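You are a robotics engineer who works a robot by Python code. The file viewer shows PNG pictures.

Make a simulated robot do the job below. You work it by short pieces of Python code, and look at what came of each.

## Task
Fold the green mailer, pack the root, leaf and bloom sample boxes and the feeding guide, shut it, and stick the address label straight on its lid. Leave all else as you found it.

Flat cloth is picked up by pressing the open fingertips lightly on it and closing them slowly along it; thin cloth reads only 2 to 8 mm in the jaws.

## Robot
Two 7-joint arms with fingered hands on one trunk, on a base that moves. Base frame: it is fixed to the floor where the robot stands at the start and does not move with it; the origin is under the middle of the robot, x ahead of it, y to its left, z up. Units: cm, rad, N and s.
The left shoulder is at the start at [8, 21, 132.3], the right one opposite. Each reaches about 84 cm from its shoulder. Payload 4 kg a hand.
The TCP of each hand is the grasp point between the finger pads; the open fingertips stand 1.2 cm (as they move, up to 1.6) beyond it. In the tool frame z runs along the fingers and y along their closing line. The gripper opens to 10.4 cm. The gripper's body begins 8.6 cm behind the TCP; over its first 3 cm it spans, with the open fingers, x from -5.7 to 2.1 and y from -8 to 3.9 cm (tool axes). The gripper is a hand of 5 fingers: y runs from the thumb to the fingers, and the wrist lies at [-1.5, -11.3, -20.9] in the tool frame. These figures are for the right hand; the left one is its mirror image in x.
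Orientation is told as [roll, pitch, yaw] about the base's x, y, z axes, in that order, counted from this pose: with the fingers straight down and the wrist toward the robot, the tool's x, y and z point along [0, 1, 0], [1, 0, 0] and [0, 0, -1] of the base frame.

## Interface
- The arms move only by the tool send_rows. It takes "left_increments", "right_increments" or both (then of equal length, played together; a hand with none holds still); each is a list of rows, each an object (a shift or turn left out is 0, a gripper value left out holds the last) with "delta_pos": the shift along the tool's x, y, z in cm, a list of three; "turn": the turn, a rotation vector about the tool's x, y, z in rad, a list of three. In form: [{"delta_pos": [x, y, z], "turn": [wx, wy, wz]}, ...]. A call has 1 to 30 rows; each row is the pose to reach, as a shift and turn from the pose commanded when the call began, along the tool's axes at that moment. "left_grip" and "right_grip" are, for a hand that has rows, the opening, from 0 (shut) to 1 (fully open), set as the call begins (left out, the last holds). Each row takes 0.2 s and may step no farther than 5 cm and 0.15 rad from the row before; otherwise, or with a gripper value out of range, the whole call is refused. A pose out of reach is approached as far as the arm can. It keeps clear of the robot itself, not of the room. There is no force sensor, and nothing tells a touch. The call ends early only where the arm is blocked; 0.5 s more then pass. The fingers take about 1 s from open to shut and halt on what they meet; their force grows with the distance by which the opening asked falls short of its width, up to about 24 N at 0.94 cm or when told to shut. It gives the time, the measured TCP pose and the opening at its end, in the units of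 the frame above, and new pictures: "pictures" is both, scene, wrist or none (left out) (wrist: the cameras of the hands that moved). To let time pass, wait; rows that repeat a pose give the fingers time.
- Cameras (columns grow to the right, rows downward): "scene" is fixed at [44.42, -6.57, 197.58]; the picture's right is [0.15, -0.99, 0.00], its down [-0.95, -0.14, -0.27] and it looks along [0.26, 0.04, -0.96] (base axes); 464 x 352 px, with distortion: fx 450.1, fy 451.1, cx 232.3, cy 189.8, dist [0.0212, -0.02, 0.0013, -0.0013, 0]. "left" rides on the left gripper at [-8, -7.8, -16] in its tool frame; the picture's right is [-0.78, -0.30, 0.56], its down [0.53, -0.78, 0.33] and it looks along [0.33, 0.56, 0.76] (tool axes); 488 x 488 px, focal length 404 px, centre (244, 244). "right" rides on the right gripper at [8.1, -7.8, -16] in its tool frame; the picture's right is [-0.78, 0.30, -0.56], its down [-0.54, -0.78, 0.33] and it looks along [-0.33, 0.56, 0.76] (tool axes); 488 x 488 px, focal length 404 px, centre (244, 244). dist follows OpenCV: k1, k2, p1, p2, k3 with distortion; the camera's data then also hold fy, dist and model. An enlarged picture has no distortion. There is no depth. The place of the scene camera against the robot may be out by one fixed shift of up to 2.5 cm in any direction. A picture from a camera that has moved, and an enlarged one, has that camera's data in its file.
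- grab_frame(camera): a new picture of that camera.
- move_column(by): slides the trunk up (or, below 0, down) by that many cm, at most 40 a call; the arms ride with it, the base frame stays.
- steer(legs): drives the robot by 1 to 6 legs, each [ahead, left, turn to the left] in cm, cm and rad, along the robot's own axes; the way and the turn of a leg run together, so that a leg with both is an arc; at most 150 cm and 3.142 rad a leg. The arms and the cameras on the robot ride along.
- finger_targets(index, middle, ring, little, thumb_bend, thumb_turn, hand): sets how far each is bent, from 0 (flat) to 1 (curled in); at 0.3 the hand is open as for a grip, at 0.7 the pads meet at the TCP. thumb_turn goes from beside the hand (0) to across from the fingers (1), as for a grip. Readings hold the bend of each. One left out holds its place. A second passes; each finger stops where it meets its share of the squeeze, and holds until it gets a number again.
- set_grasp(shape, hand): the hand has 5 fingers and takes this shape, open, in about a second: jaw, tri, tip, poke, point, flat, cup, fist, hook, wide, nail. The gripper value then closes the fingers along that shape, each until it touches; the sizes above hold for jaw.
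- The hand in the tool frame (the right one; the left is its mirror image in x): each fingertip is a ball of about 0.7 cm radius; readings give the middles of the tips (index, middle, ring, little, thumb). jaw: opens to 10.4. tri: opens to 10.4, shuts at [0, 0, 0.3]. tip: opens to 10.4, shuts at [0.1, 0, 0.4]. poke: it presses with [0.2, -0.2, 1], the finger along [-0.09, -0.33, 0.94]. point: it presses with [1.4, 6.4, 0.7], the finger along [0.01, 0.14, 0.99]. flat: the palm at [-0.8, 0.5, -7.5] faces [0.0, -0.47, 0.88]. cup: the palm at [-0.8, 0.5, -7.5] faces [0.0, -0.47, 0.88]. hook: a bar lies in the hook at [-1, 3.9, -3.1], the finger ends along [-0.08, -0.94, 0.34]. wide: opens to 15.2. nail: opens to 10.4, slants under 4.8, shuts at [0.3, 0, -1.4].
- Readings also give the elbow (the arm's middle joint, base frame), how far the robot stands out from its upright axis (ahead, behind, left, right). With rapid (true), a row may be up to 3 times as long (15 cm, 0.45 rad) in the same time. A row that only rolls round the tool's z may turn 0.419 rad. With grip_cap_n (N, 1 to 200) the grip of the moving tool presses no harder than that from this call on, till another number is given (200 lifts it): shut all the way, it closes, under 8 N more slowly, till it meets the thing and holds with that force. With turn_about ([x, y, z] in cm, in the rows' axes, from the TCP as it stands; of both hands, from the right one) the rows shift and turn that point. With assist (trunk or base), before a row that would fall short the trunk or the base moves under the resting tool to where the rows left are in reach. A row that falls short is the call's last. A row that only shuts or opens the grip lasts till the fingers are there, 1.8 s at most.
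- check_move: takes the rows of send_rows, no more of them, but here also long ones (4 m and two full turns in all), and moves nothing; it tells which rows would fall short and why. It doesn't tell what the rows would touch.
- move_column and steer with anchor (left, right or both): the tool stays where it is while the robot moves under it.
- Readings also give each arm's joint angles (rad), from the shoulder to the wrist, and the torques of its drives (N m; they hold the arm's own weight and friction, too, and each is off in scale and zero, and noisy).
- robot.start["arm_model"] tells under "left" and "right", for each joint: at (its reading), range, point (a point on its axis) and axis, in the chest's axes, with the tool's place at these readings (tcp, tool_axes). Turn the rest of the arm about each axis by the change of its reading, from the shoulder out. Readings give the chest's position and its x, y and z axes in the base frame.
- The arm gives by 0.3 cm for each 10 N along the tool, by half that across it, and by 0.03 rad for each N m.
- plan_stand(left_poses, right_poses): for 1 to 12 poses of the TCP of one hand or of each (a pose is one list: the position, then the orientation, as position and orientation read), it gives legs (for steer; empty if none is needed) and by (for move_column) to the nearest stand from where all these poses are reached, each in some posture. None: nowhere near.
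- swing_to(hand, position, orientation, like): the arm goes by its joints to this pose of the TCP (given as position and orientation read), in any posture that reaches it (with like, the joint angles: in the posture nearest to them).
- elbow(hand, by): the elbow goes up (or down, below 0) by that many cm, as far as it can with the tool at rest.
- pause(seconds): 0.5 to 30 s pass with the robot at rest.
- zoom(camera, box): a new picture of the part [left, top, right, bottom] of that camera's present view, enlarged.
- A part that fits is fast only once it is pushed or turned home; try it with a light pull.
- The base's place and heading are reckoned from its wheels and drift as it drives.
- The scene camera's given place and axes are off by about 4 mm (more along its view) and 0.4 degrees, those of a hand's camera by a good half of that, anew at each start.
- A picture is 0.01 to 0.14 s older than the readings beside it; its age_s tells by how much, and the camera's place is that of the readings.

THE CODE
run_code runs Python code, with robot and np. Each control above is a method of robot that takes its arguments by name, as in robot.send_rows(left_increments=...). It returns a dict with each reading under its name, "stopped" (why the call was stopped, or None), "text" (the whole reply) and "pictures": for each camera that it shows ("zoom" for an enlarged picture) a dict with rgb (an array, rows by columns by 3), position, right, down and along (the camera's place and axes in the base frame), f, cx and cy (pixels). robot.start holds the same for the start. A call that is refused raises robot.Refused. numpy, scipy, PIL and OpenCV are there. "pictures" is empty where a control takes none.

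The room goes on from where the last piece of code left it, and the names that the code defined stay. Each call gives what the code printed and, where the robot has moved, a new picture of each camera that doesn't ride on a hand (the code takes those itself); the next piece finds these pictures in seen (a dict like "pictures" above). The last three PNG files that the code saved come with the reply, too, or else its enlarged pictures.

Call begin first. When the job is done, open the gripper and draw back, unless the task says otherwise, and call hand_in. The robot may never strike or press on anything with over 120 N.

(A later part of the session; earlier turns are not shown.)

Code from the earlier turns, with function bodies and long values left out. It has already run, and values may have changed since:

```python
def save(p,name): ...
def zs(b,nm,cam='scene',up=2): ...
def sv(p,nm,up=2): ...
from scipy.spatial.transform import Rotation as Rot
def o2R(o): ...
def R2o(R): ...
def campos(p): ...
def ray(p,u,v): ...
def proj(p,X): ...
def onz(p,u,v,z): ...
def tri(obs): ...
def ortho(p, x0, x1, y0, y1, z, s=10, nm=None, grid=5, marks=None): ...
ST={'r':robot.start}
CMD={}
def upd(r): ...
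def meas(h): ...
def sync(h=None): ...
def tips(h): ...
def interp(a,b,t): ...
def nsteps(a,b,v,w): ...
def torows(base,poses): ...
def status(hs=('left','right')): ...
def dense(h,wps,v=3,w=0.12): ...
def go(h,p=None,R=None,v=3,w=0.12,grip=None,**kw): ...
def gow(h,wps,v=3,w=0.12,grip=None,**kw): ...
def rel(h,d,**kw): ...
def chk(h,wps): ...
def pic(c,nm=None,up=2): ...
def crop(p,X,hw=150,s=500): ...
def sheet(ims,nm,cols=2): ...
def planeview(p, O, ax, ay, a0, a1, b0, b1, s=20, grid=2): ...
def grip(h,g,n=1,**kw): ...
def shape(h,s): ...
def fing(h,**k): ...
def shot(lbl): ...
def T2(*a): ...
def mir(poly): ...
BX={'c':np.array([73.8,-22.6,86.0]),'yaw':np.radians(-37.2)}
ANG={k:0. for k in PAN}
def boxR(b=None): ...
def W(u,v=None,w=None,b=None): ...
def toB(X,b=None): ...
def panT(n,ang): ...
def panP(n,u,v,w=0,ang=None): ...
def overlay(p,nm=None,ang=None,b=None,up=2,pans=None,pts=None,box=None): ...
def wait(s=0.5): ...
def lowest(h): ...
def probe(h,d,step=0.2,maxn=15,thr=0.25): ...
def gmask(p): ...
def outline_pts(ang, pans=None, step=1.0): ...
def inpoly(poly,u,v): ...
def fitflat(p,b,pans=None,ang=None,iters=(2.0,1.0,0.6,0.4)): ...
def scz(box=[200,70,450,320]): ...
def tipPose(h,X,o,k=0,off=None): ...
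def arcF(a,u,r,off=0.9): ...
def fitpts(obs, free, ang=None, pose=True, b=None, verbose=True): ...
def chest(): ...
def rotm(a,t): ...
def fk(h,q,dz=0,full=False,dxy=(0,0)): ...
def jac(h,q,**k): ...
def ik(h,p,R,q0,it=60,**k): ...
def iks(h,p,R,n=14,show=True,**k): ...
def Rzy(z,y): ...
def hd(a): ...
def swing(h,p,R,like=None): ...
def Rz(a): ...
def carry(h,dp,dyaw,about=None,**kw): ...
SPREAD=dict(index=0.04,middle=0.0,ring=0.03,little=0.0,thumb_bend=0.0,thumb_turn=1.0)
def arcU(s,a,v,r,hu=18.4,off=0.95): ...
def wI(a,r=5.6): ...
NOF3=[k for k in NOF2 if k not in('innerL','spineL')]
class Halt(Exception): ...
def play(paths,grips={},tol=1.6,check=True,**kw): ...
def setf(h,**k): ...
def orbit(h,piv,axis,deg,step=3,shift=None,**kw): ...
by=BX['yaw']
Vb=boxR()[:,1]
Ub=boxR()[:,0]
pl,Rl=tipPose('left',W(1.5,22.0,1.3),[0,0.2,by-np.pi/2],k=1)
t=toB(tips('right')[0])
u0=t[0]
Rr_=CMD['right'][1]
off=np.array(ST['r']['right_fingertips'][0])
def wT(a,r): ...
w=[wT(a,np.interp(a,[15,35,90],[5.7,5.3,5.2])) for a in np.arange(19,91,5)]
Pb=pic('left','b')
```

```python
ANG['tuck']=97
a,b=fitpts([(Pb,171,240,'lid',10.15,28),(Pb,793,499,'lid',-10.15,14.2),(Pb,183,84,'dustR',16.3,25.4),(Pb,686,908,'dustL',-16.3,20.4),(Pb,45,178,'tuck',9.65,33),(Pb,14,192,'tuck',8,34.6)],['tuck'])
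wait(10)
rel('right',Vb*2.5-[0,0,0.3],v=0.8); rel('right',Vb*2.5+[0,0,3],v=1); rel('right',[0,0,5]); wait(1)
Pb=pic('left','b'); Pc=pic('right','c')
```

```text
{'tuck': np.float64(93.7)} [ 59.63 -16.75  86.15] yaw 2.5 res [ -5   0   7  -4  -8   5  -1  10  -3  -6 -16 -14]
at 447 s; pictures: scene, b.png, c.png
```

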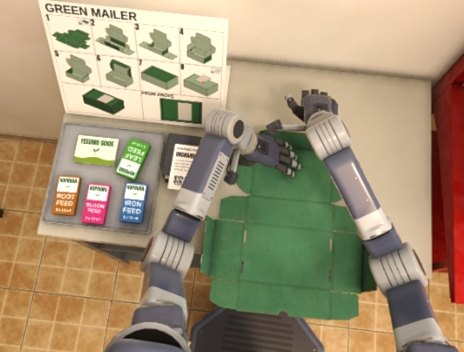

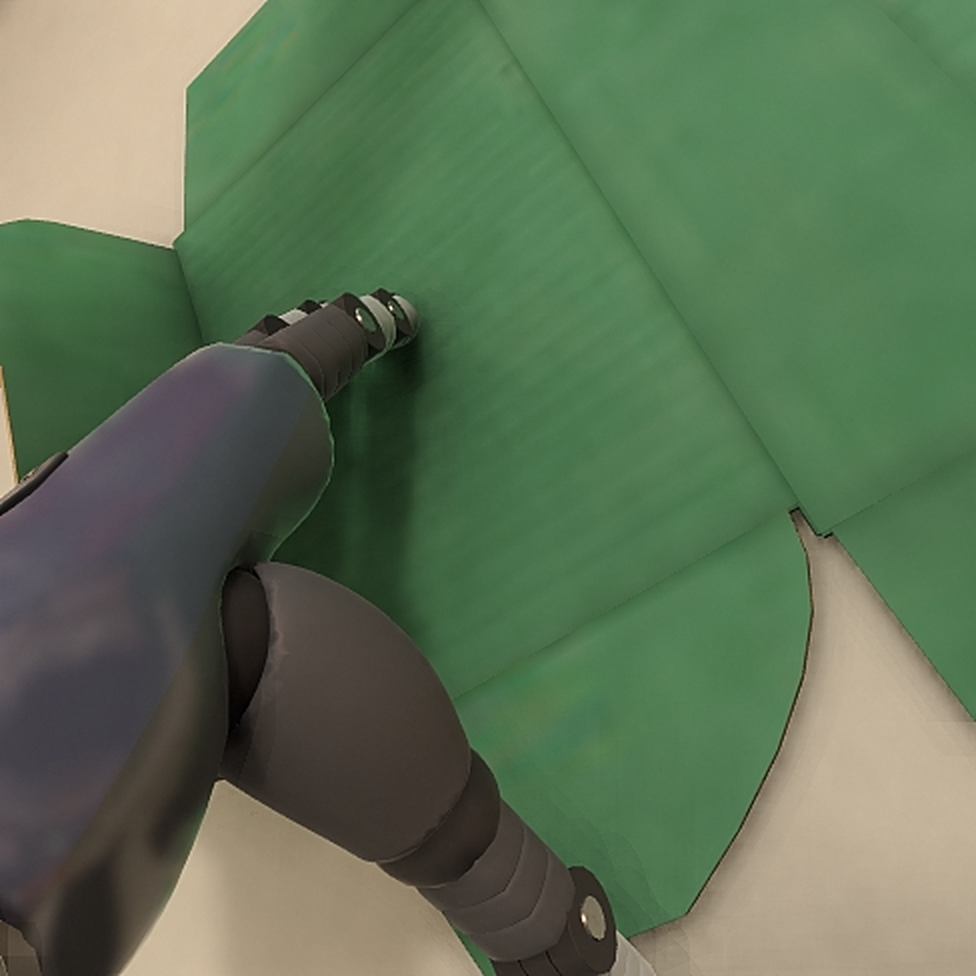

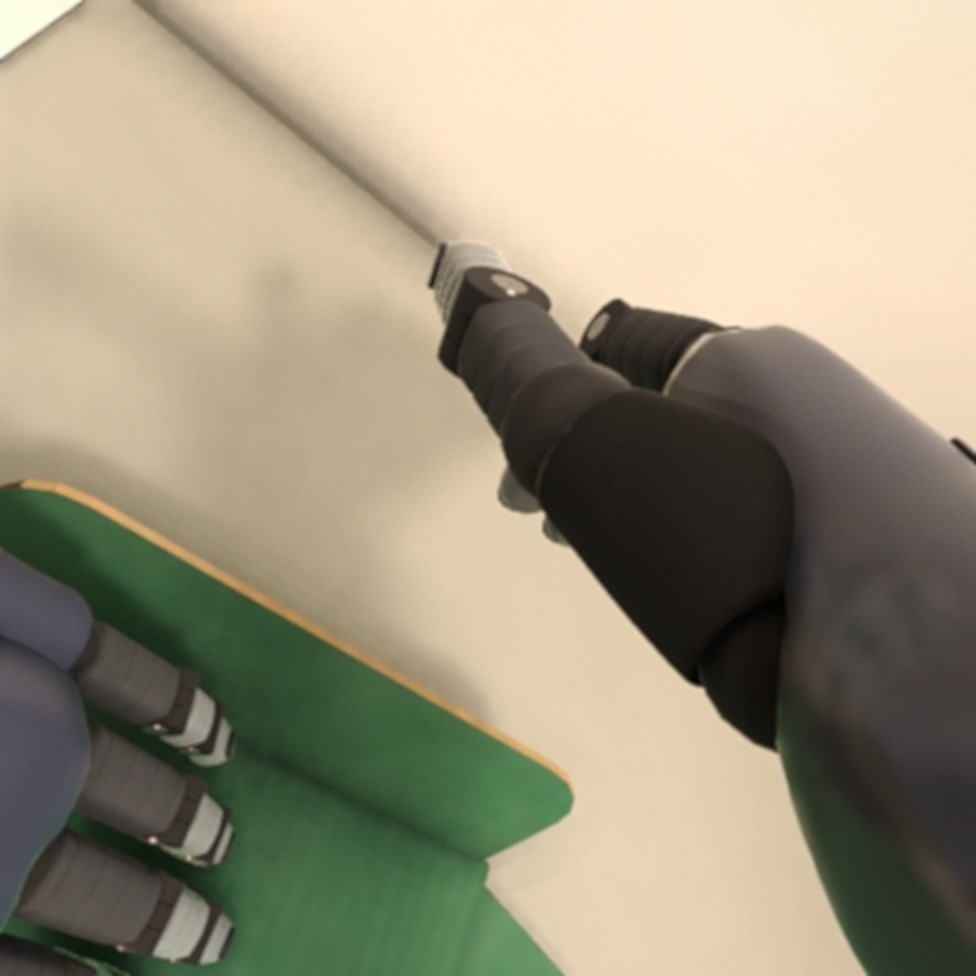

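```python
ANG['tuck']=72
a,b=fitpts([(Pb,175,243,'lid',10.15,28),(Pb,797,508,'lid',-10.15,14.2),(Pb,187,88,'dustR',16.3,25.4),(Pb,688,914,'dustL',-16.3,20.4),(Pb,28,219,'tuck',9.65,33)],['tuck'])
a,b=fitpts([(Pc,487,862,'lid',10.0,28),(Pc,573,800,'tuck',9.65,33),(Pc,565,774,'tuck',8,34.6),(Pc,62,490,'tuck',-8,34.6)],['tuck'])
ANG['tuck']=a['tuck']
rel('left',[0,0,2.5],v=1); rel('left',[-5,0,10]); go('left',[62,4,104],[0,0,-0.9]); go('right',[66,-36,104],[0,0,0.1])
NOF4=[k for k in NOF3 if k!='tuck']
p=scz([170,70,450,330]); BX.update(fitflat(p,BX,pans=NOF4)); overlay(p,'a')
```

```text
{'tuck': np.float64(69.3)} [ 59.7  -16.52  86.15] yaw 2.0 res [ -5  -6   7  -7  -6  -3  -4   9 -10  -2]
{'tuck': np.float64(72.9)} [ 59.71 -16.94  86.15] yaw 2.9 res [-8 -8 -9  6 -6 -6 11  9]
fit n 64 rms 0.09 [ 59.26 -16.42  86.15] yaw 3.40
at 453 s; pictures: scene, a.png
```

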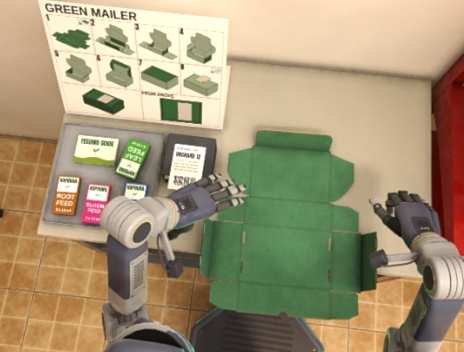

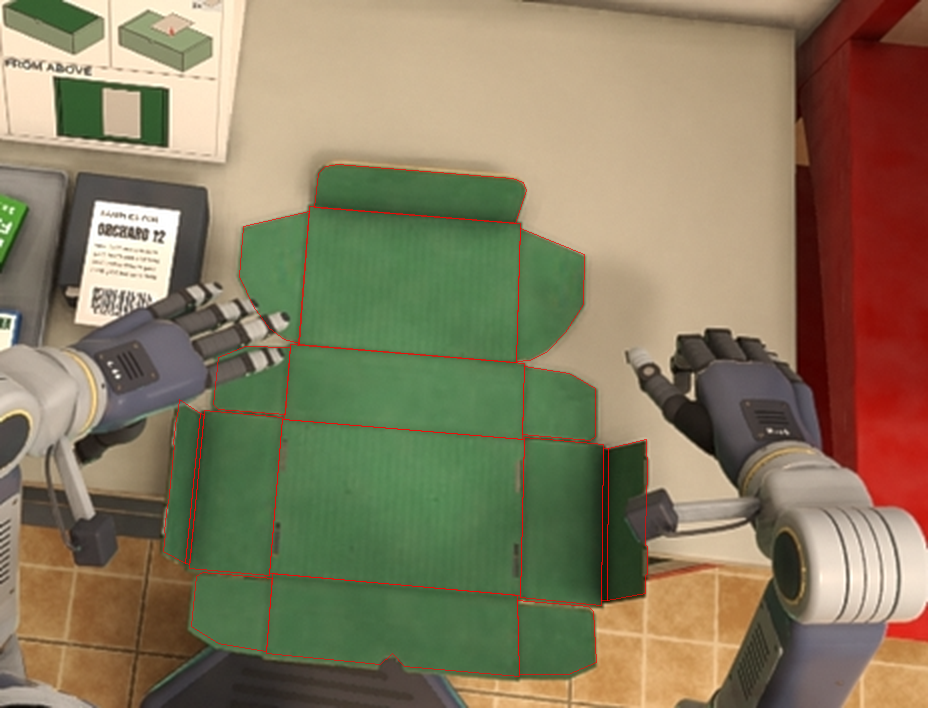

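```python
ANG['tuck']=70; by=BX['yaw']
shape('right','jaw'); grip('right',0.5)
shape('left','jaw')
Hn=W(panP('tuck',1.0,32.6,-0.08)); print(Hn)
go('right',Hn+[0,0,8],[0,0.12,by]); overlay(pic('right',''),'a',pts=[Hn])
go('right',Hn+[0,0,0.3],v=1.5); grip('right',0.0,grip_cap_n=20); status(['right']); print(toB(tips('right')))
carry('right',[6.8,-3.6,0],-0.03)
p=scz([170,70,450,330]); BX.update(fitflat(p,BX,pans=NOF4,iters=(3,2,1,.6,.4))); overlay(p,'b'); overlay(pic('right',''),'c')
```

```text
[ 88.91 -15.66  90.45]
right p [ 88.97 -15.58  90.56] o [-0.    0.12  0.06] err [ 0.06  0.08 -0.19] ang 0.005 gap 0.0 q [-0.14  0.87 -0.59  0.96  0.16 -1.27  0.57]
[[ 0.26 29.95  3.98]
 [ 2.04 30.04  4.1 ]
 [ 3.72 30.04  4.28]
 [ 5.26 30.47  5.6 ]
 [ 0.88 28.67  4.27]]
fit n 46 rms 0.07 [ 66.02 -17.18  86.15] yaw -1.43
at 468 s; pictures: scene, a.png, b.png, c.png
```

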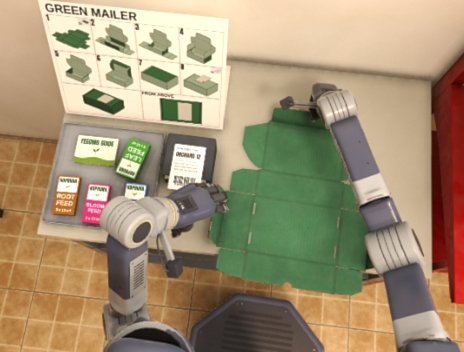

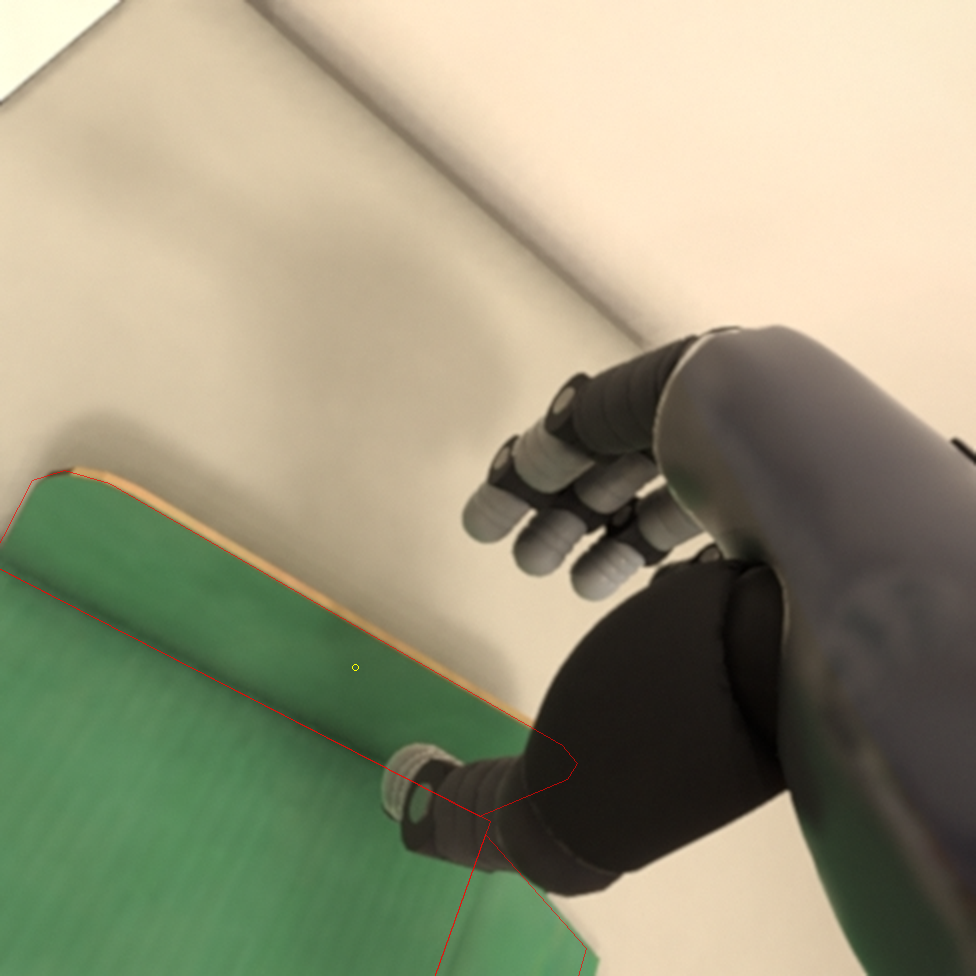

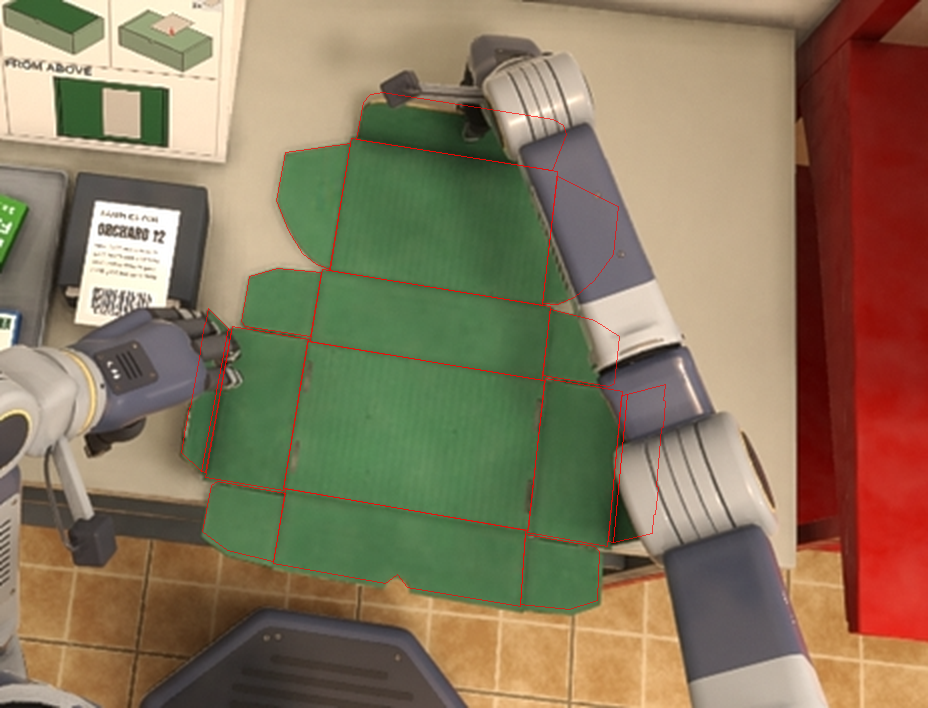

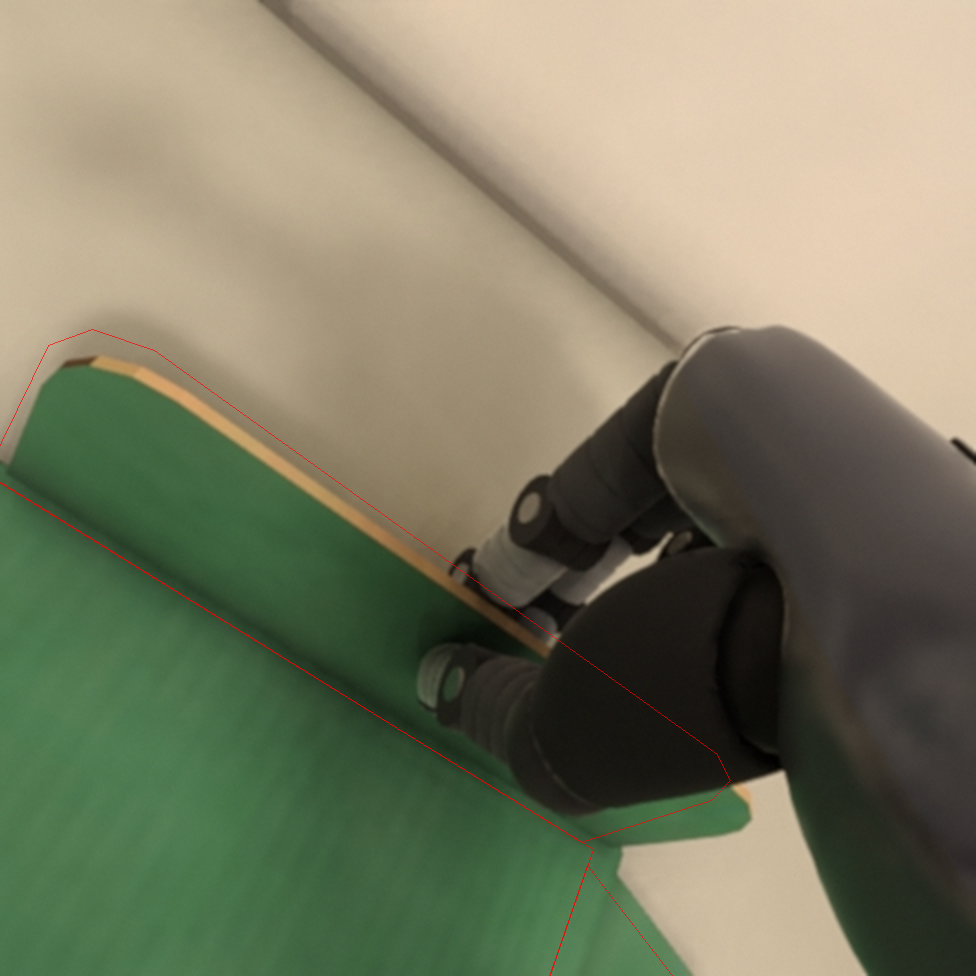

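```python
by=BX['yaw']; Vb=boxR()[:,1]; Ub=boxR()[:,0]
go('left',W(-20.4,-2.5,14),[0,0,by-np.pi/2]); go('left',W(-20.4,-2.5,1.9),v=1.5); print(toB(tips('left')))
probe('left',[0,0,-1],step=0.25,maxn=7,thr=0.5)
p0,R0_=CMD['right']; piv=W(0,7,0); piv2=W(0,14.2,0)
def backPose(th,ld,lag):
    Q=Rot.from_rotvec(Ub*np.radians(th)).as_matrix(); Q2=Rot.from_rotvec(Ub*np.radians(ld)).as_matrix()
    p=piv+Q@(piv2+Q2@(p0-piv2)-piv); return (p,Rot.from_rotvec(Ub*np.radians(th+ld-lag)).as_matrix()@R0_)
wB=[backPose(th,np.interp(th,[0,25,116],[0,10,13]),np.interp(th,[0,40,116],[0,15,28])) for th in np.arange(4,117,4)]
print(toB(wB[-1][0]),R2o(wB[-1][1]))
print(robot.check_move(right_increments=torows(CMD['right'],wB))['text']); pic('left','a')
```

```text
[[-14.55  -2.94   1.51]
 [-14.52  -1.27   1.43]
 [-14.48   0.41   1.85]
 [-14.72   1.96   3.87]
 [-26.48  -2.36   1.81]]
-87.80 e 0.25 [-87.21 -87.13 -87.55 -89.57 -87.51] [-0.48  5.96  2.6   3.93  0.67  0.33  0.05]
-87.55 e 0.01 [-87.21 -87.13 -87.55 -89.57 -87.49] [ 0.22  5.89  1.58  3.39  0.46  0.29 -0.1 ]
-87.30 e -0.17 [-87.17 -87.09 -87.51 -89.54 -87.39] [ 0.14  5.48  1.63  2.99  0.12  0.21 -0.09]
-87.05 e -0.20 [-87.03 -87.06 -87.4  -89.42 -86.92] [-0.45  5.02  0.78  1.77 -0.39 -0.03 -0.09]
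-86.80 e -0.50 [-87.15 -87.   -87.53 -89.55 -86.9 ] [-1.21  4.76 -0.32  0.52 -0.92 -0.08 -0.15]
[ 1.35 -9.51 15.66] [-2.51 -1.48  2.47]
every row is in reach
right fingertips at the last pose, as now bent (base frame): [[56.9, -17.4, 102.0], [56.7, -19.2, 102.1], [56.4, -20.8, 102.1], [55.1, -22.4, 101.9], [56.8, -18.2, 100.8]]
at 478 s; pictures: scene, a.png
```

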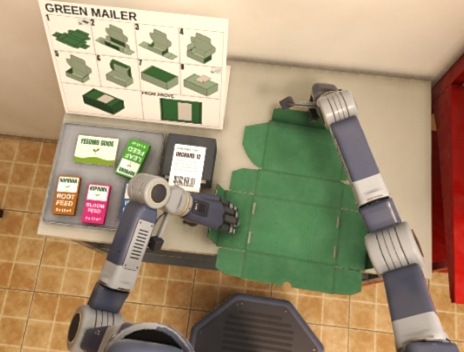

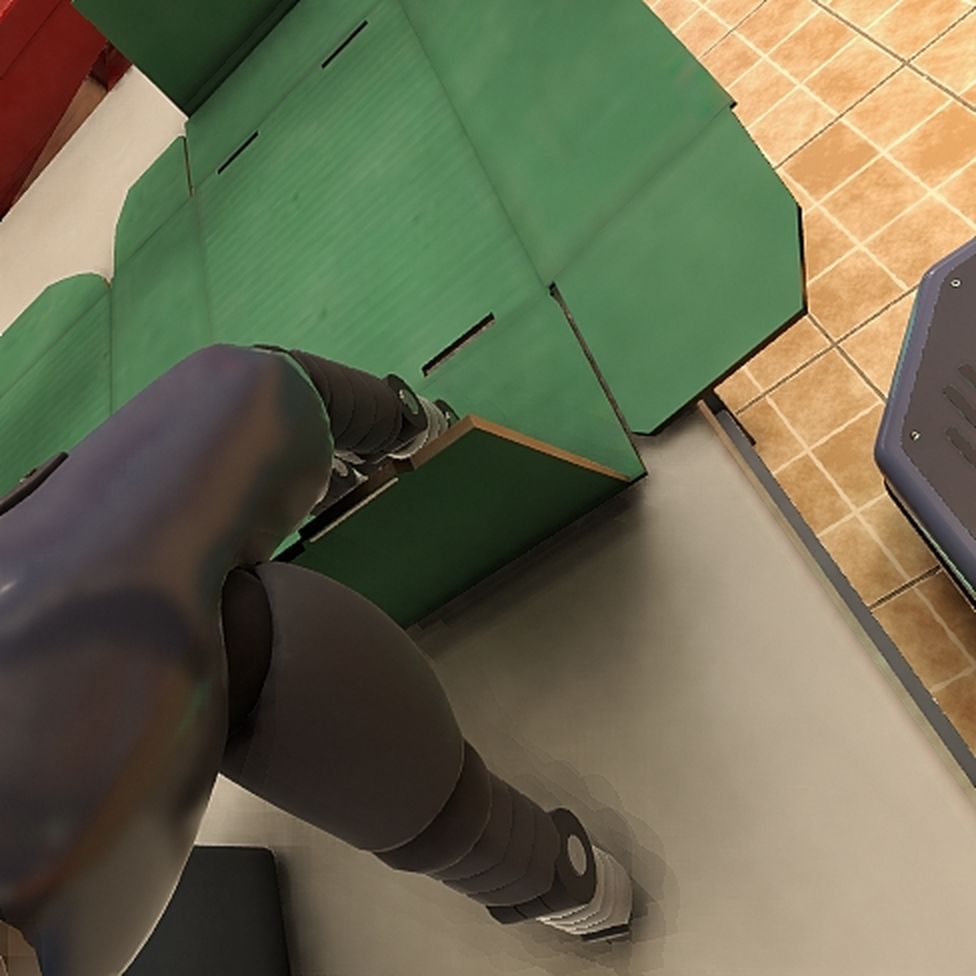

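```python
play({'right':dense('right',wB[:11],1.2,0.06)}); ANG['back']=44;ANG['lid']=10; overlay(pic('left',''),'a'); status()
play({'right':dense('right',wB[11:22],1.2,0.06)}); ANG['back']=88;ANG['lid']=12; overlay(pic('left',''),'b'); status(); overlay(scz([170,70,450,330]),'c')
```

```text
left p [64.25  3.03 87.31] o [ 0.01 -0.03 -1.6 ] err [ 0.23 -0.25  0.51] ang 0.031 gap 9.64 q [ 1.34  0.59 -1.45  1.65  1.25 -1.57 -1.37]
right p [ 83.29 -18.76 106.55] o [-0.04 -0.56  0.04] err [-0.11  0.2   0.07] ang 0.006 gap 0.0 q [ 0.08  0.52 -0.81  1.81 -0.44 -1.27  0.72]
left p [64.09  3.   87.22] o [ 0.01 -0.03 -1.59] err [ 0.07 -0.28  0.42] ang 0.033 gap 9.64 q [ 1.34  0.59 -1.45  1.65  1.25 -1.57 -1.37]
right p [ 65.68 -18.44 108.09] o [-0.16 -1.22  0.14] err [-0.31  0.08  0.25] ang 0.006 gap 0.0 q [-0.15 -0.44 -0.71  1.98 -2.2  -0.81  1.72]
at 492 s; pictures: scene, a.png, b.png, c.png
```

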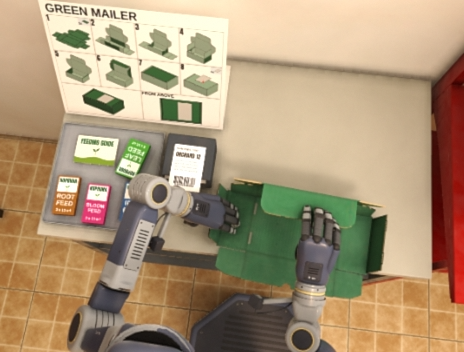

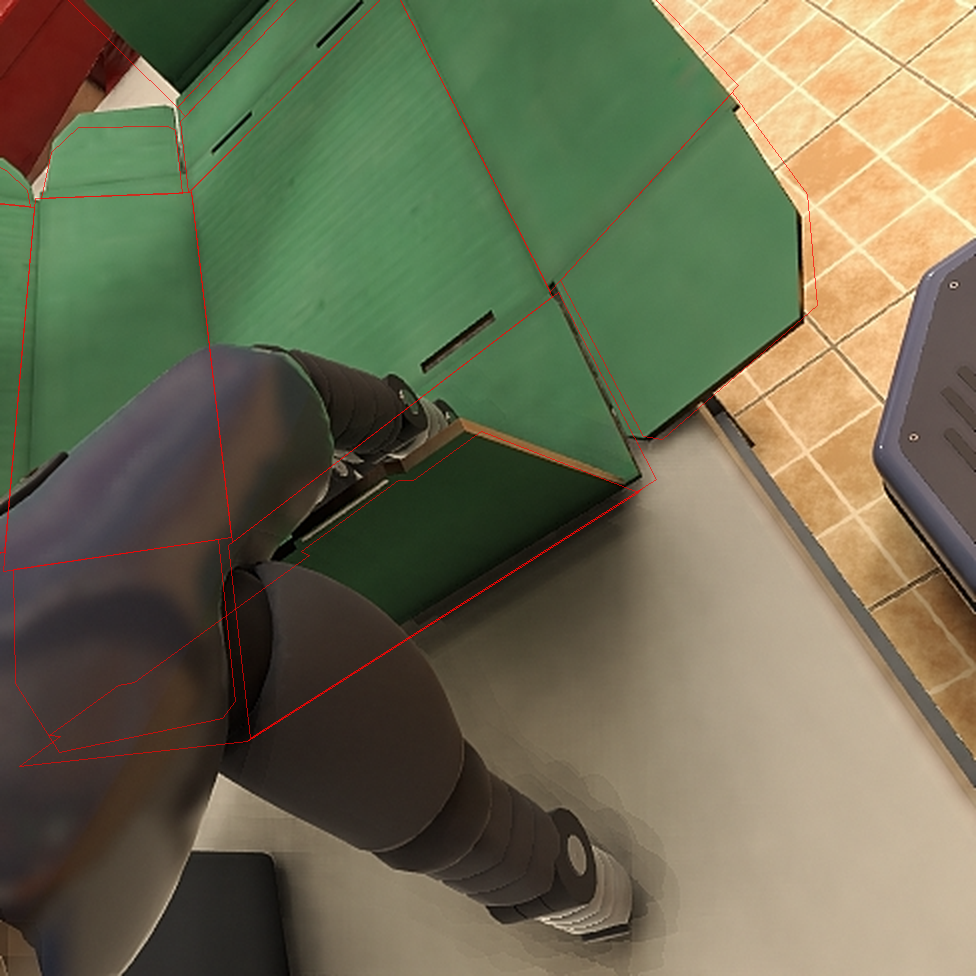

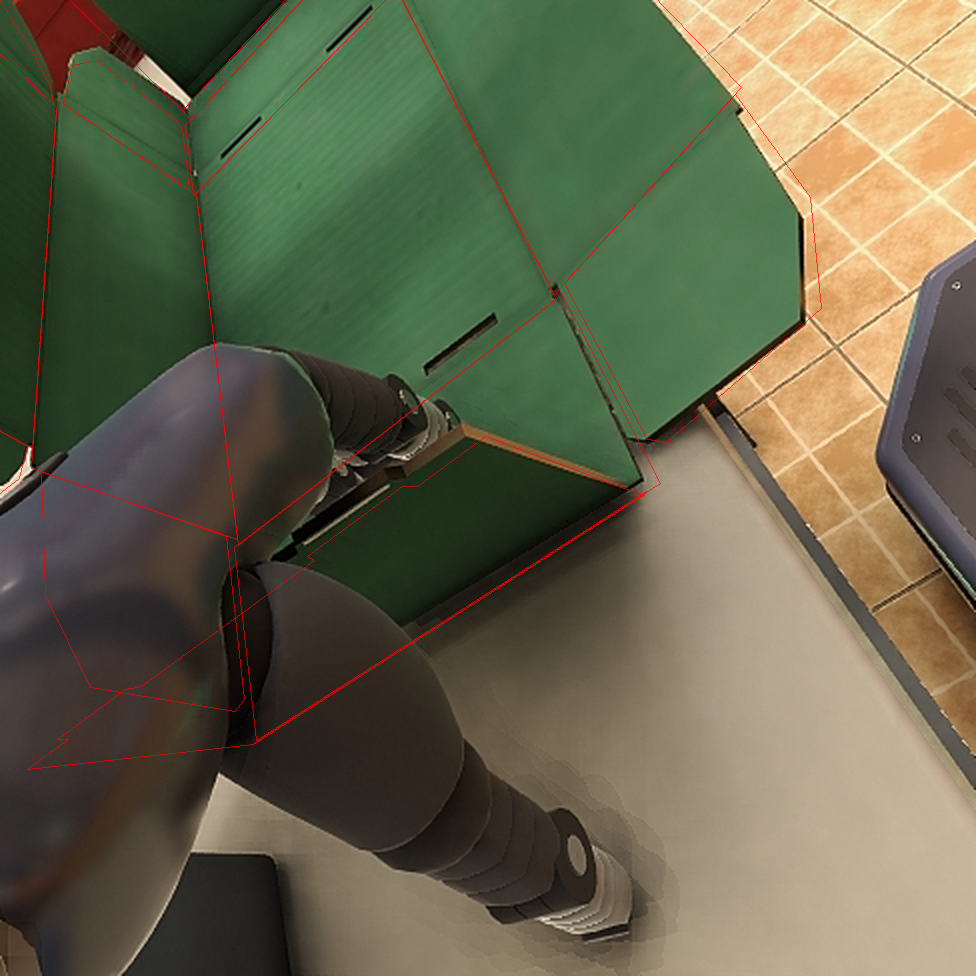

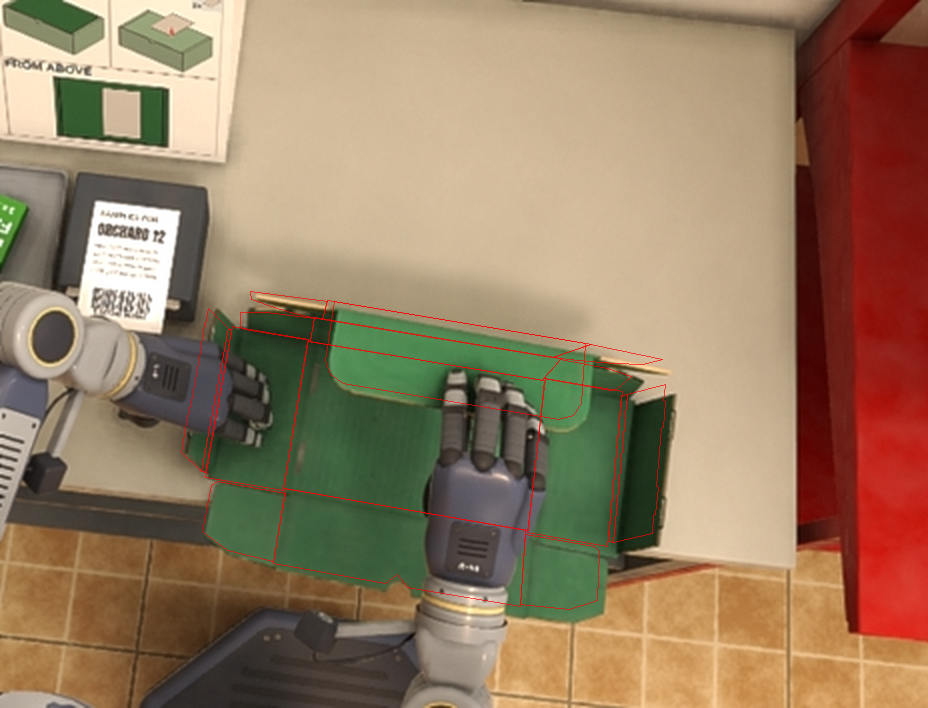

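```python
play({'right':dense('right',wB[22:],1.2,0.06)}); ANG['back']=116;ANG['lid']=13; Pa=pic('left',''); overlay(Pa,'a'); status(); overlay(scz([170,70,450,330]),'b')
```

```text
left p [64.09  3.03 87.17] o [ 0.01 -0.03 -1.59] err [ 0.07 -0.25  0.37] ang 0.032 gap 9.64 q [ 1.34  0.59 -1.45  1.65  1.25 -1.57 -1.37]
right p [ 56.27 -18.1  101.91] o [-2.56 -1.48  2.52] err [-0.21  0.19  0.1 ] ang 0.006 gap 0.0 q [-0.54 -0.39 -0.54  1.46 -2.62 -1.56  2.12]
at 498 s; pictures: scene, a.png, b.png
```

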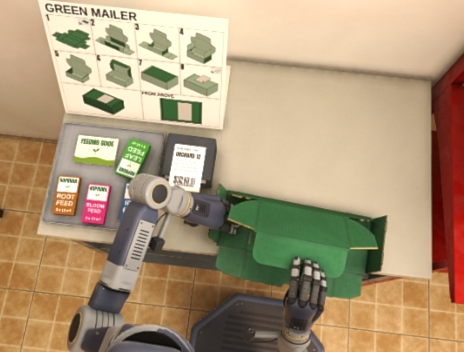

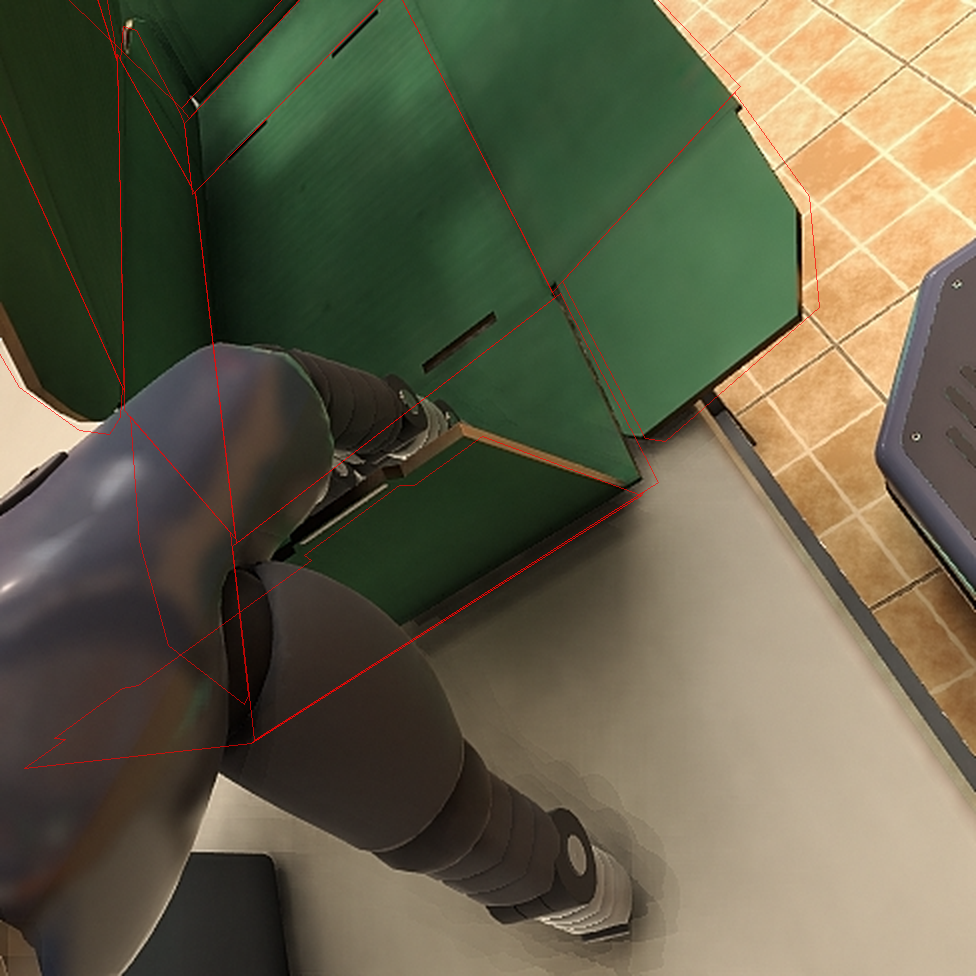

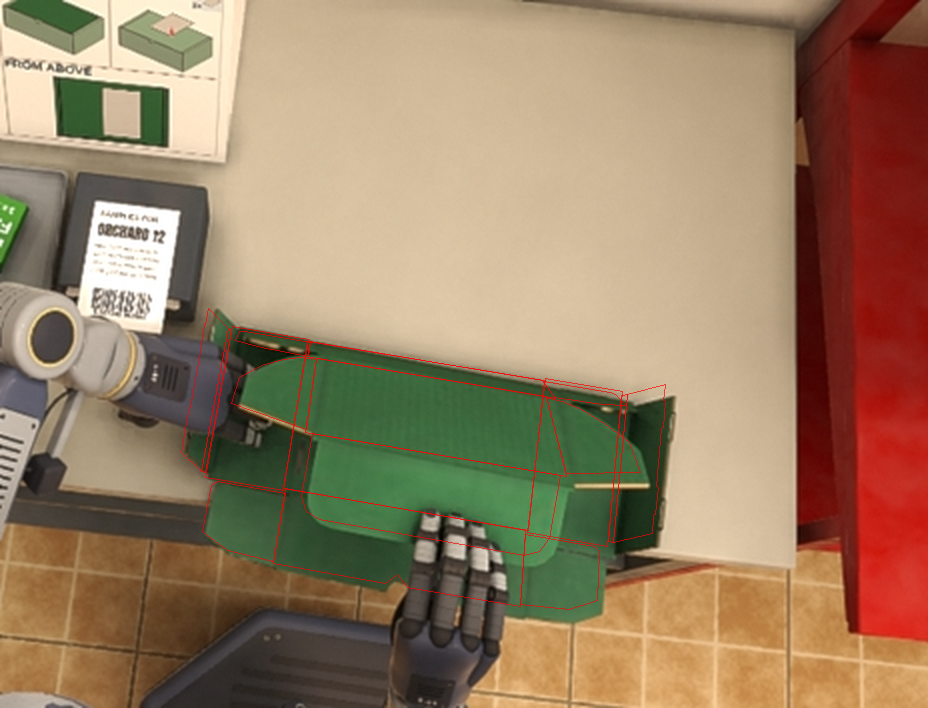

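```python
gow('right',[backPose(118.5,13,28)],v=1,w=0.05)
gow('right',[backPose(110,9,25),backPose(100,4,20),backPose(92,0,14)],v=1.2,w=0.06)
grip('right',0.5); zt=CMD['right'][1][:,2]; rel('right',-zt*6,v=1.5)
go('right',[52,-30,104],[0,-0.5,0.3]); status(['right'])
ANG['back']=92;ANG['lid']=0
Pa=pic('left',''); overlay(Pa,'a'); Pb=pic('right',''); overlay(Pb,'b'); Pc=scz([170,130,420,330]); overlay(Pc,'c')
```

```text
Traceback (most recent call last):
  File "code75", line 5, in <module>
    go('right',[52,-30,104],[0,-0.5,0.3]); status(['right'])
    ~~^^^^^^^^^^^^^^^^^^^^^^^^^^^^^^^^^^^
  File "code6", line 55, in go
    return play({h:dense(h,[(p,R)],v,w)},{h:grip},**kw)
  File "code53", line 12, in play
    if 'every row is in reach' not in t or 'would fall short' in t: raise Halt('CHECK: '+t[:500])
                                                                    ^^^^^^^^^^^^^^^^^^^^^^^^^^^^^
Halt: CHECK: right hand would fall short: row 5, 6, 7 (row 5: the arm would meet the robot's body; short by 1.0 cm and 0.035 rad; the last pose is in reach with the trunk moved by 10.0 cm; with assist the robot looks for a place from which the rows are in reach)
right fingertips at the last pose, as now bent (base frame): [[54.8, -28.4, 105.2], [55.3, -30.0, 105.2], [55.6, -31.7, 105.5], [55.7, -33.1, 106.8], [49.3, -30.7, 102.1]]
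at 508 s; pictures: scene
```

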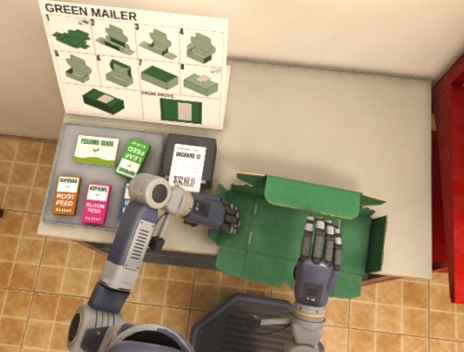

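```python
ANG['back']=92;ANG['lid']=0
rel('left',[0,0,2],v=1); rel('left',[0,0,9],v=2)
r=upd(robot.move_column(by=5)); sync()
r=upd(robot.steer(legs=[[-7,0,0]])); sync(); print(r['stopped'],r['robot x, y, heading']); status()
go('right',[55,-36,104],[0,-0.3,0.5]); go('left',[56,6,102],[0,-0.1,-1.0]); status()
Pa=pic('left',''); overlay(Pa,'a'); Pb=pic('right',''); overlay(Pb,'b'); Pc=scz([170,130,420,330]); overlay(Pc,'c')
```

```text
None [19.79, -15.81, -0.012]
left p [ 57.18   3.12 102.53] o [ 0.    0.   -1.59] err [0. 0. 0.] ang 0.000 gap 9.64 q [ 1.19  0.78 -1.25  1.83  1.42 -1.71 -1.08]
right p [ 54.8 -18.1 115.7] o [-0.16 -1.24  0.14] err [0. 0. 0.] ang 0.000 gap 5.19 q [-0.4  -0.46 -0.68  2.07 -2.15 -0.97  1.58]
left p [ 55.99   6.06 101.88] o [-0.  -0.1 -1. ] err [-0.01  0.06 -0.12] ang 0.003 gap 9.64 q [ 1.68  0.47 -1.36  2.05  1.16 -1.64 -0.86]
right p [ 55.05 -35.88 104.1 ] o [ 0.  -0.3  0.5] err [0.05 0.12 0.1 ] ang 0.002 gap 5.19 q [-1.2  -1.15  1.02  2.35  0.81 -0.57  0.09]
at 524 s; pictures: scene, a.png, b.png, c.png
```

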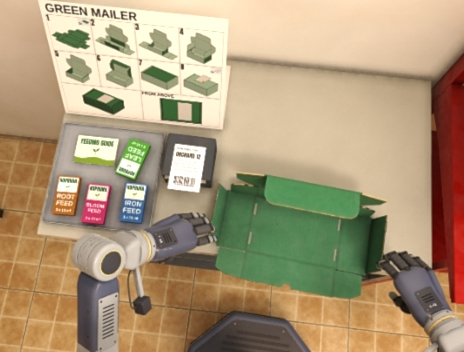

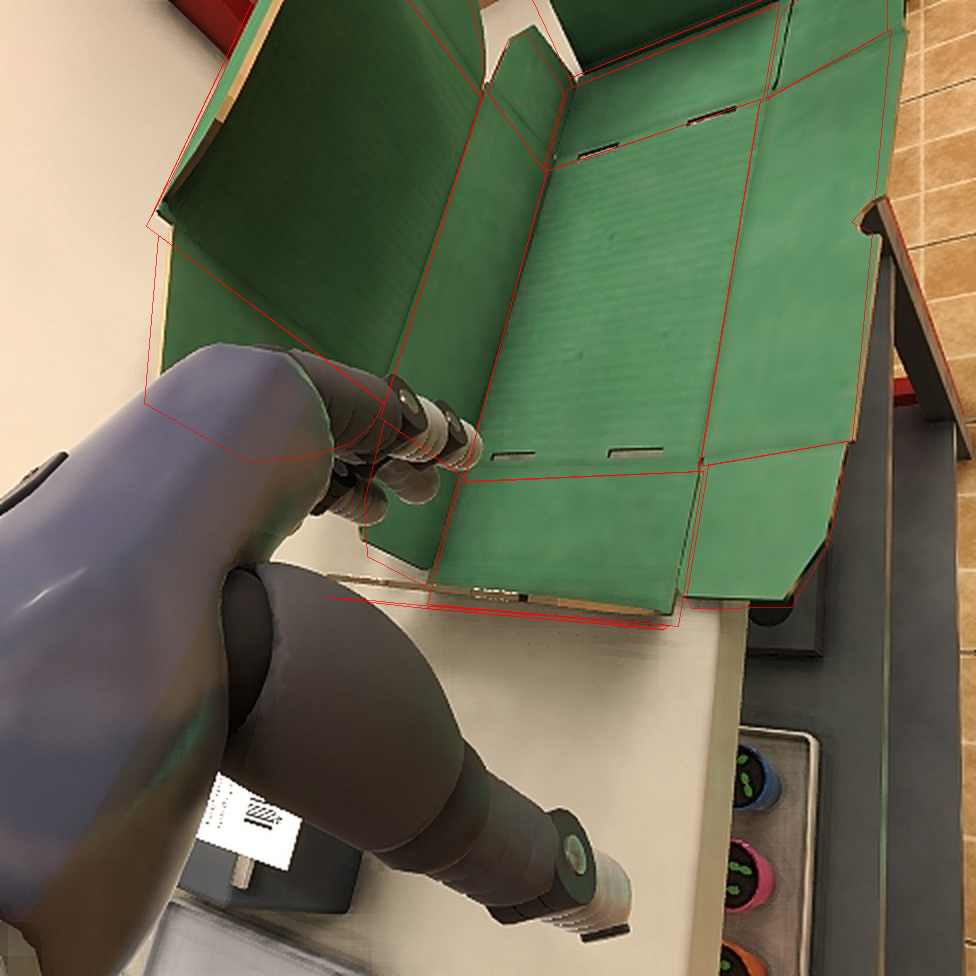

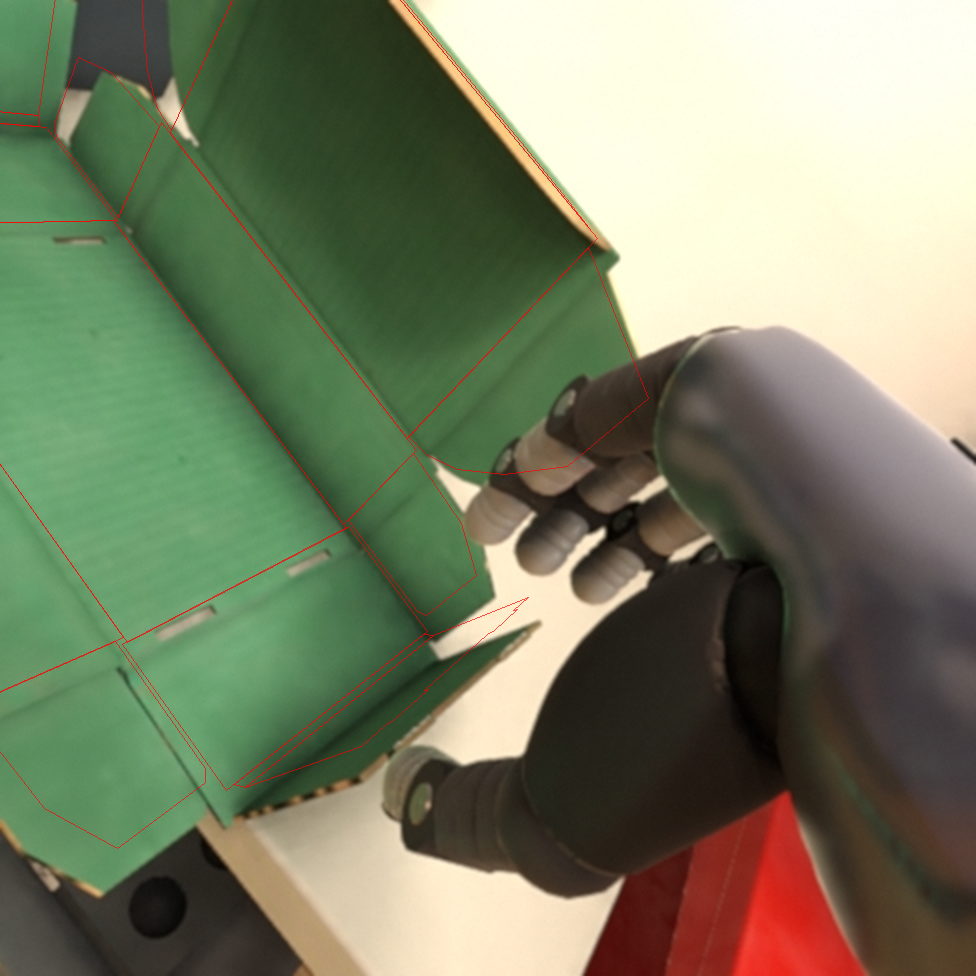

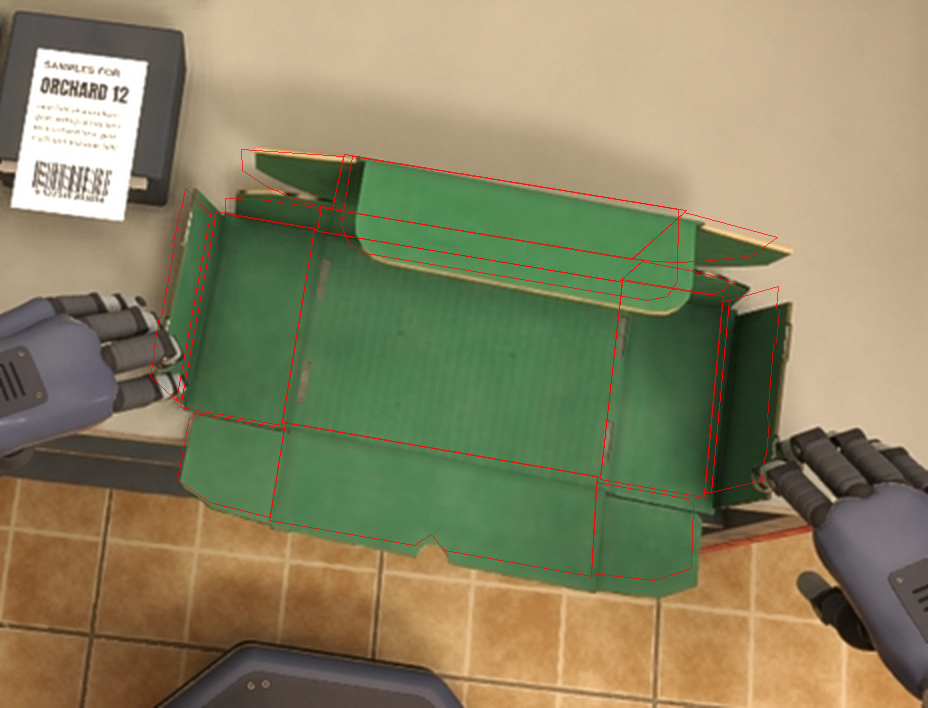

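```python
SL=10.55;SV=3.75
a,b=fitpts([(Pa,636,453,'base',-SL,-SV),(Pa,513,456,'base',-SL,SV),(Pa,712,115,'base',SL,-SV),(Pa,598,151,'base',SL,SV),(Pa,160,212,'lid',-10.15,28),(Pa,484,88,'lid',10.15,14.3),(Pa,851,442,'front',-10.9,-14.1)],['back','lid','front'])
a2,b2=fitpts([(Pb,309,562,'base',SL,SV),(Pb,186,623,'base',SL,-SV),(Pb,79,241,'base',-SL,SV),(Pb,619,258,'lid',10.15,28),(Pb,197,146,'lid',-10.15,14.3),(Pb,540,623,'innerR',25.8,6.5),(Pb,101,893,'earFR',17.55,-12.35)],['back','lid','innerR','front'])
a3,b3=fitpts([(Pc,323,279,'base',-SL,SV),(Pc,304,383,'base',-SL,-SV),(Pc,623,336,'base',SL,SV),(Pc,610,441,'base',SL,-SV),(Pc,255,153,'dustL',-16.3,25.4),(Pc,793,251,'dustR',16.3,25.4),(Pc,791,302,'innerR',25.8,6.5),(Pc,192,189,'innerL',-25.8,6.5),(Pc,238,192,'earBL',-17.55,12.35),(Pc,750,287,'earBR',17.55,12.35),(Pc,697,586,'earFR',17.55,-12.35)],['back','lid','innerR','innerL','front'])
print(ST['r']['left_elbow'],ST['r']['right_elbow'])
```

```text
{'back': np.float64(86.3), 'lid': np.float64(10.0), 'front': np.float64(10.4)} [ 65.81 -17.8   86.15] yaw -3.4 res [-1  1  0  1  1  2  1  1 -1 -3 -1 -1  1 -1]
{'back': np.float64(84.8), 'lid': np.float64(7.3), 'innerR': np.float64(22.9), 'front': np.float64(-0.2)} [ 65.75 -18.18  86.15] yaw -2.3 res [-2 -2  2 -3 -2  4  0  2 -1  3 -1  1  0  0]
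{'back': np.float64(84.7), 'lid': np.float64(11.4), 'innerR': np.float64(24.3), 'innerL': np.float64(17.8), 'front': np.float64(8.1)} [ 65.54 -17.95  86.15] yaw -2.7 res [ 3  2  4  0 -3  0 -3  0  2  0 -2  1  0  0  0  1  2  0 -2  0 -1 -2]
[24.51, 18.11, 105.5] [16.2, -62.25, 120.8]
at 524 s; pictures: none, as the robot has not moved
```

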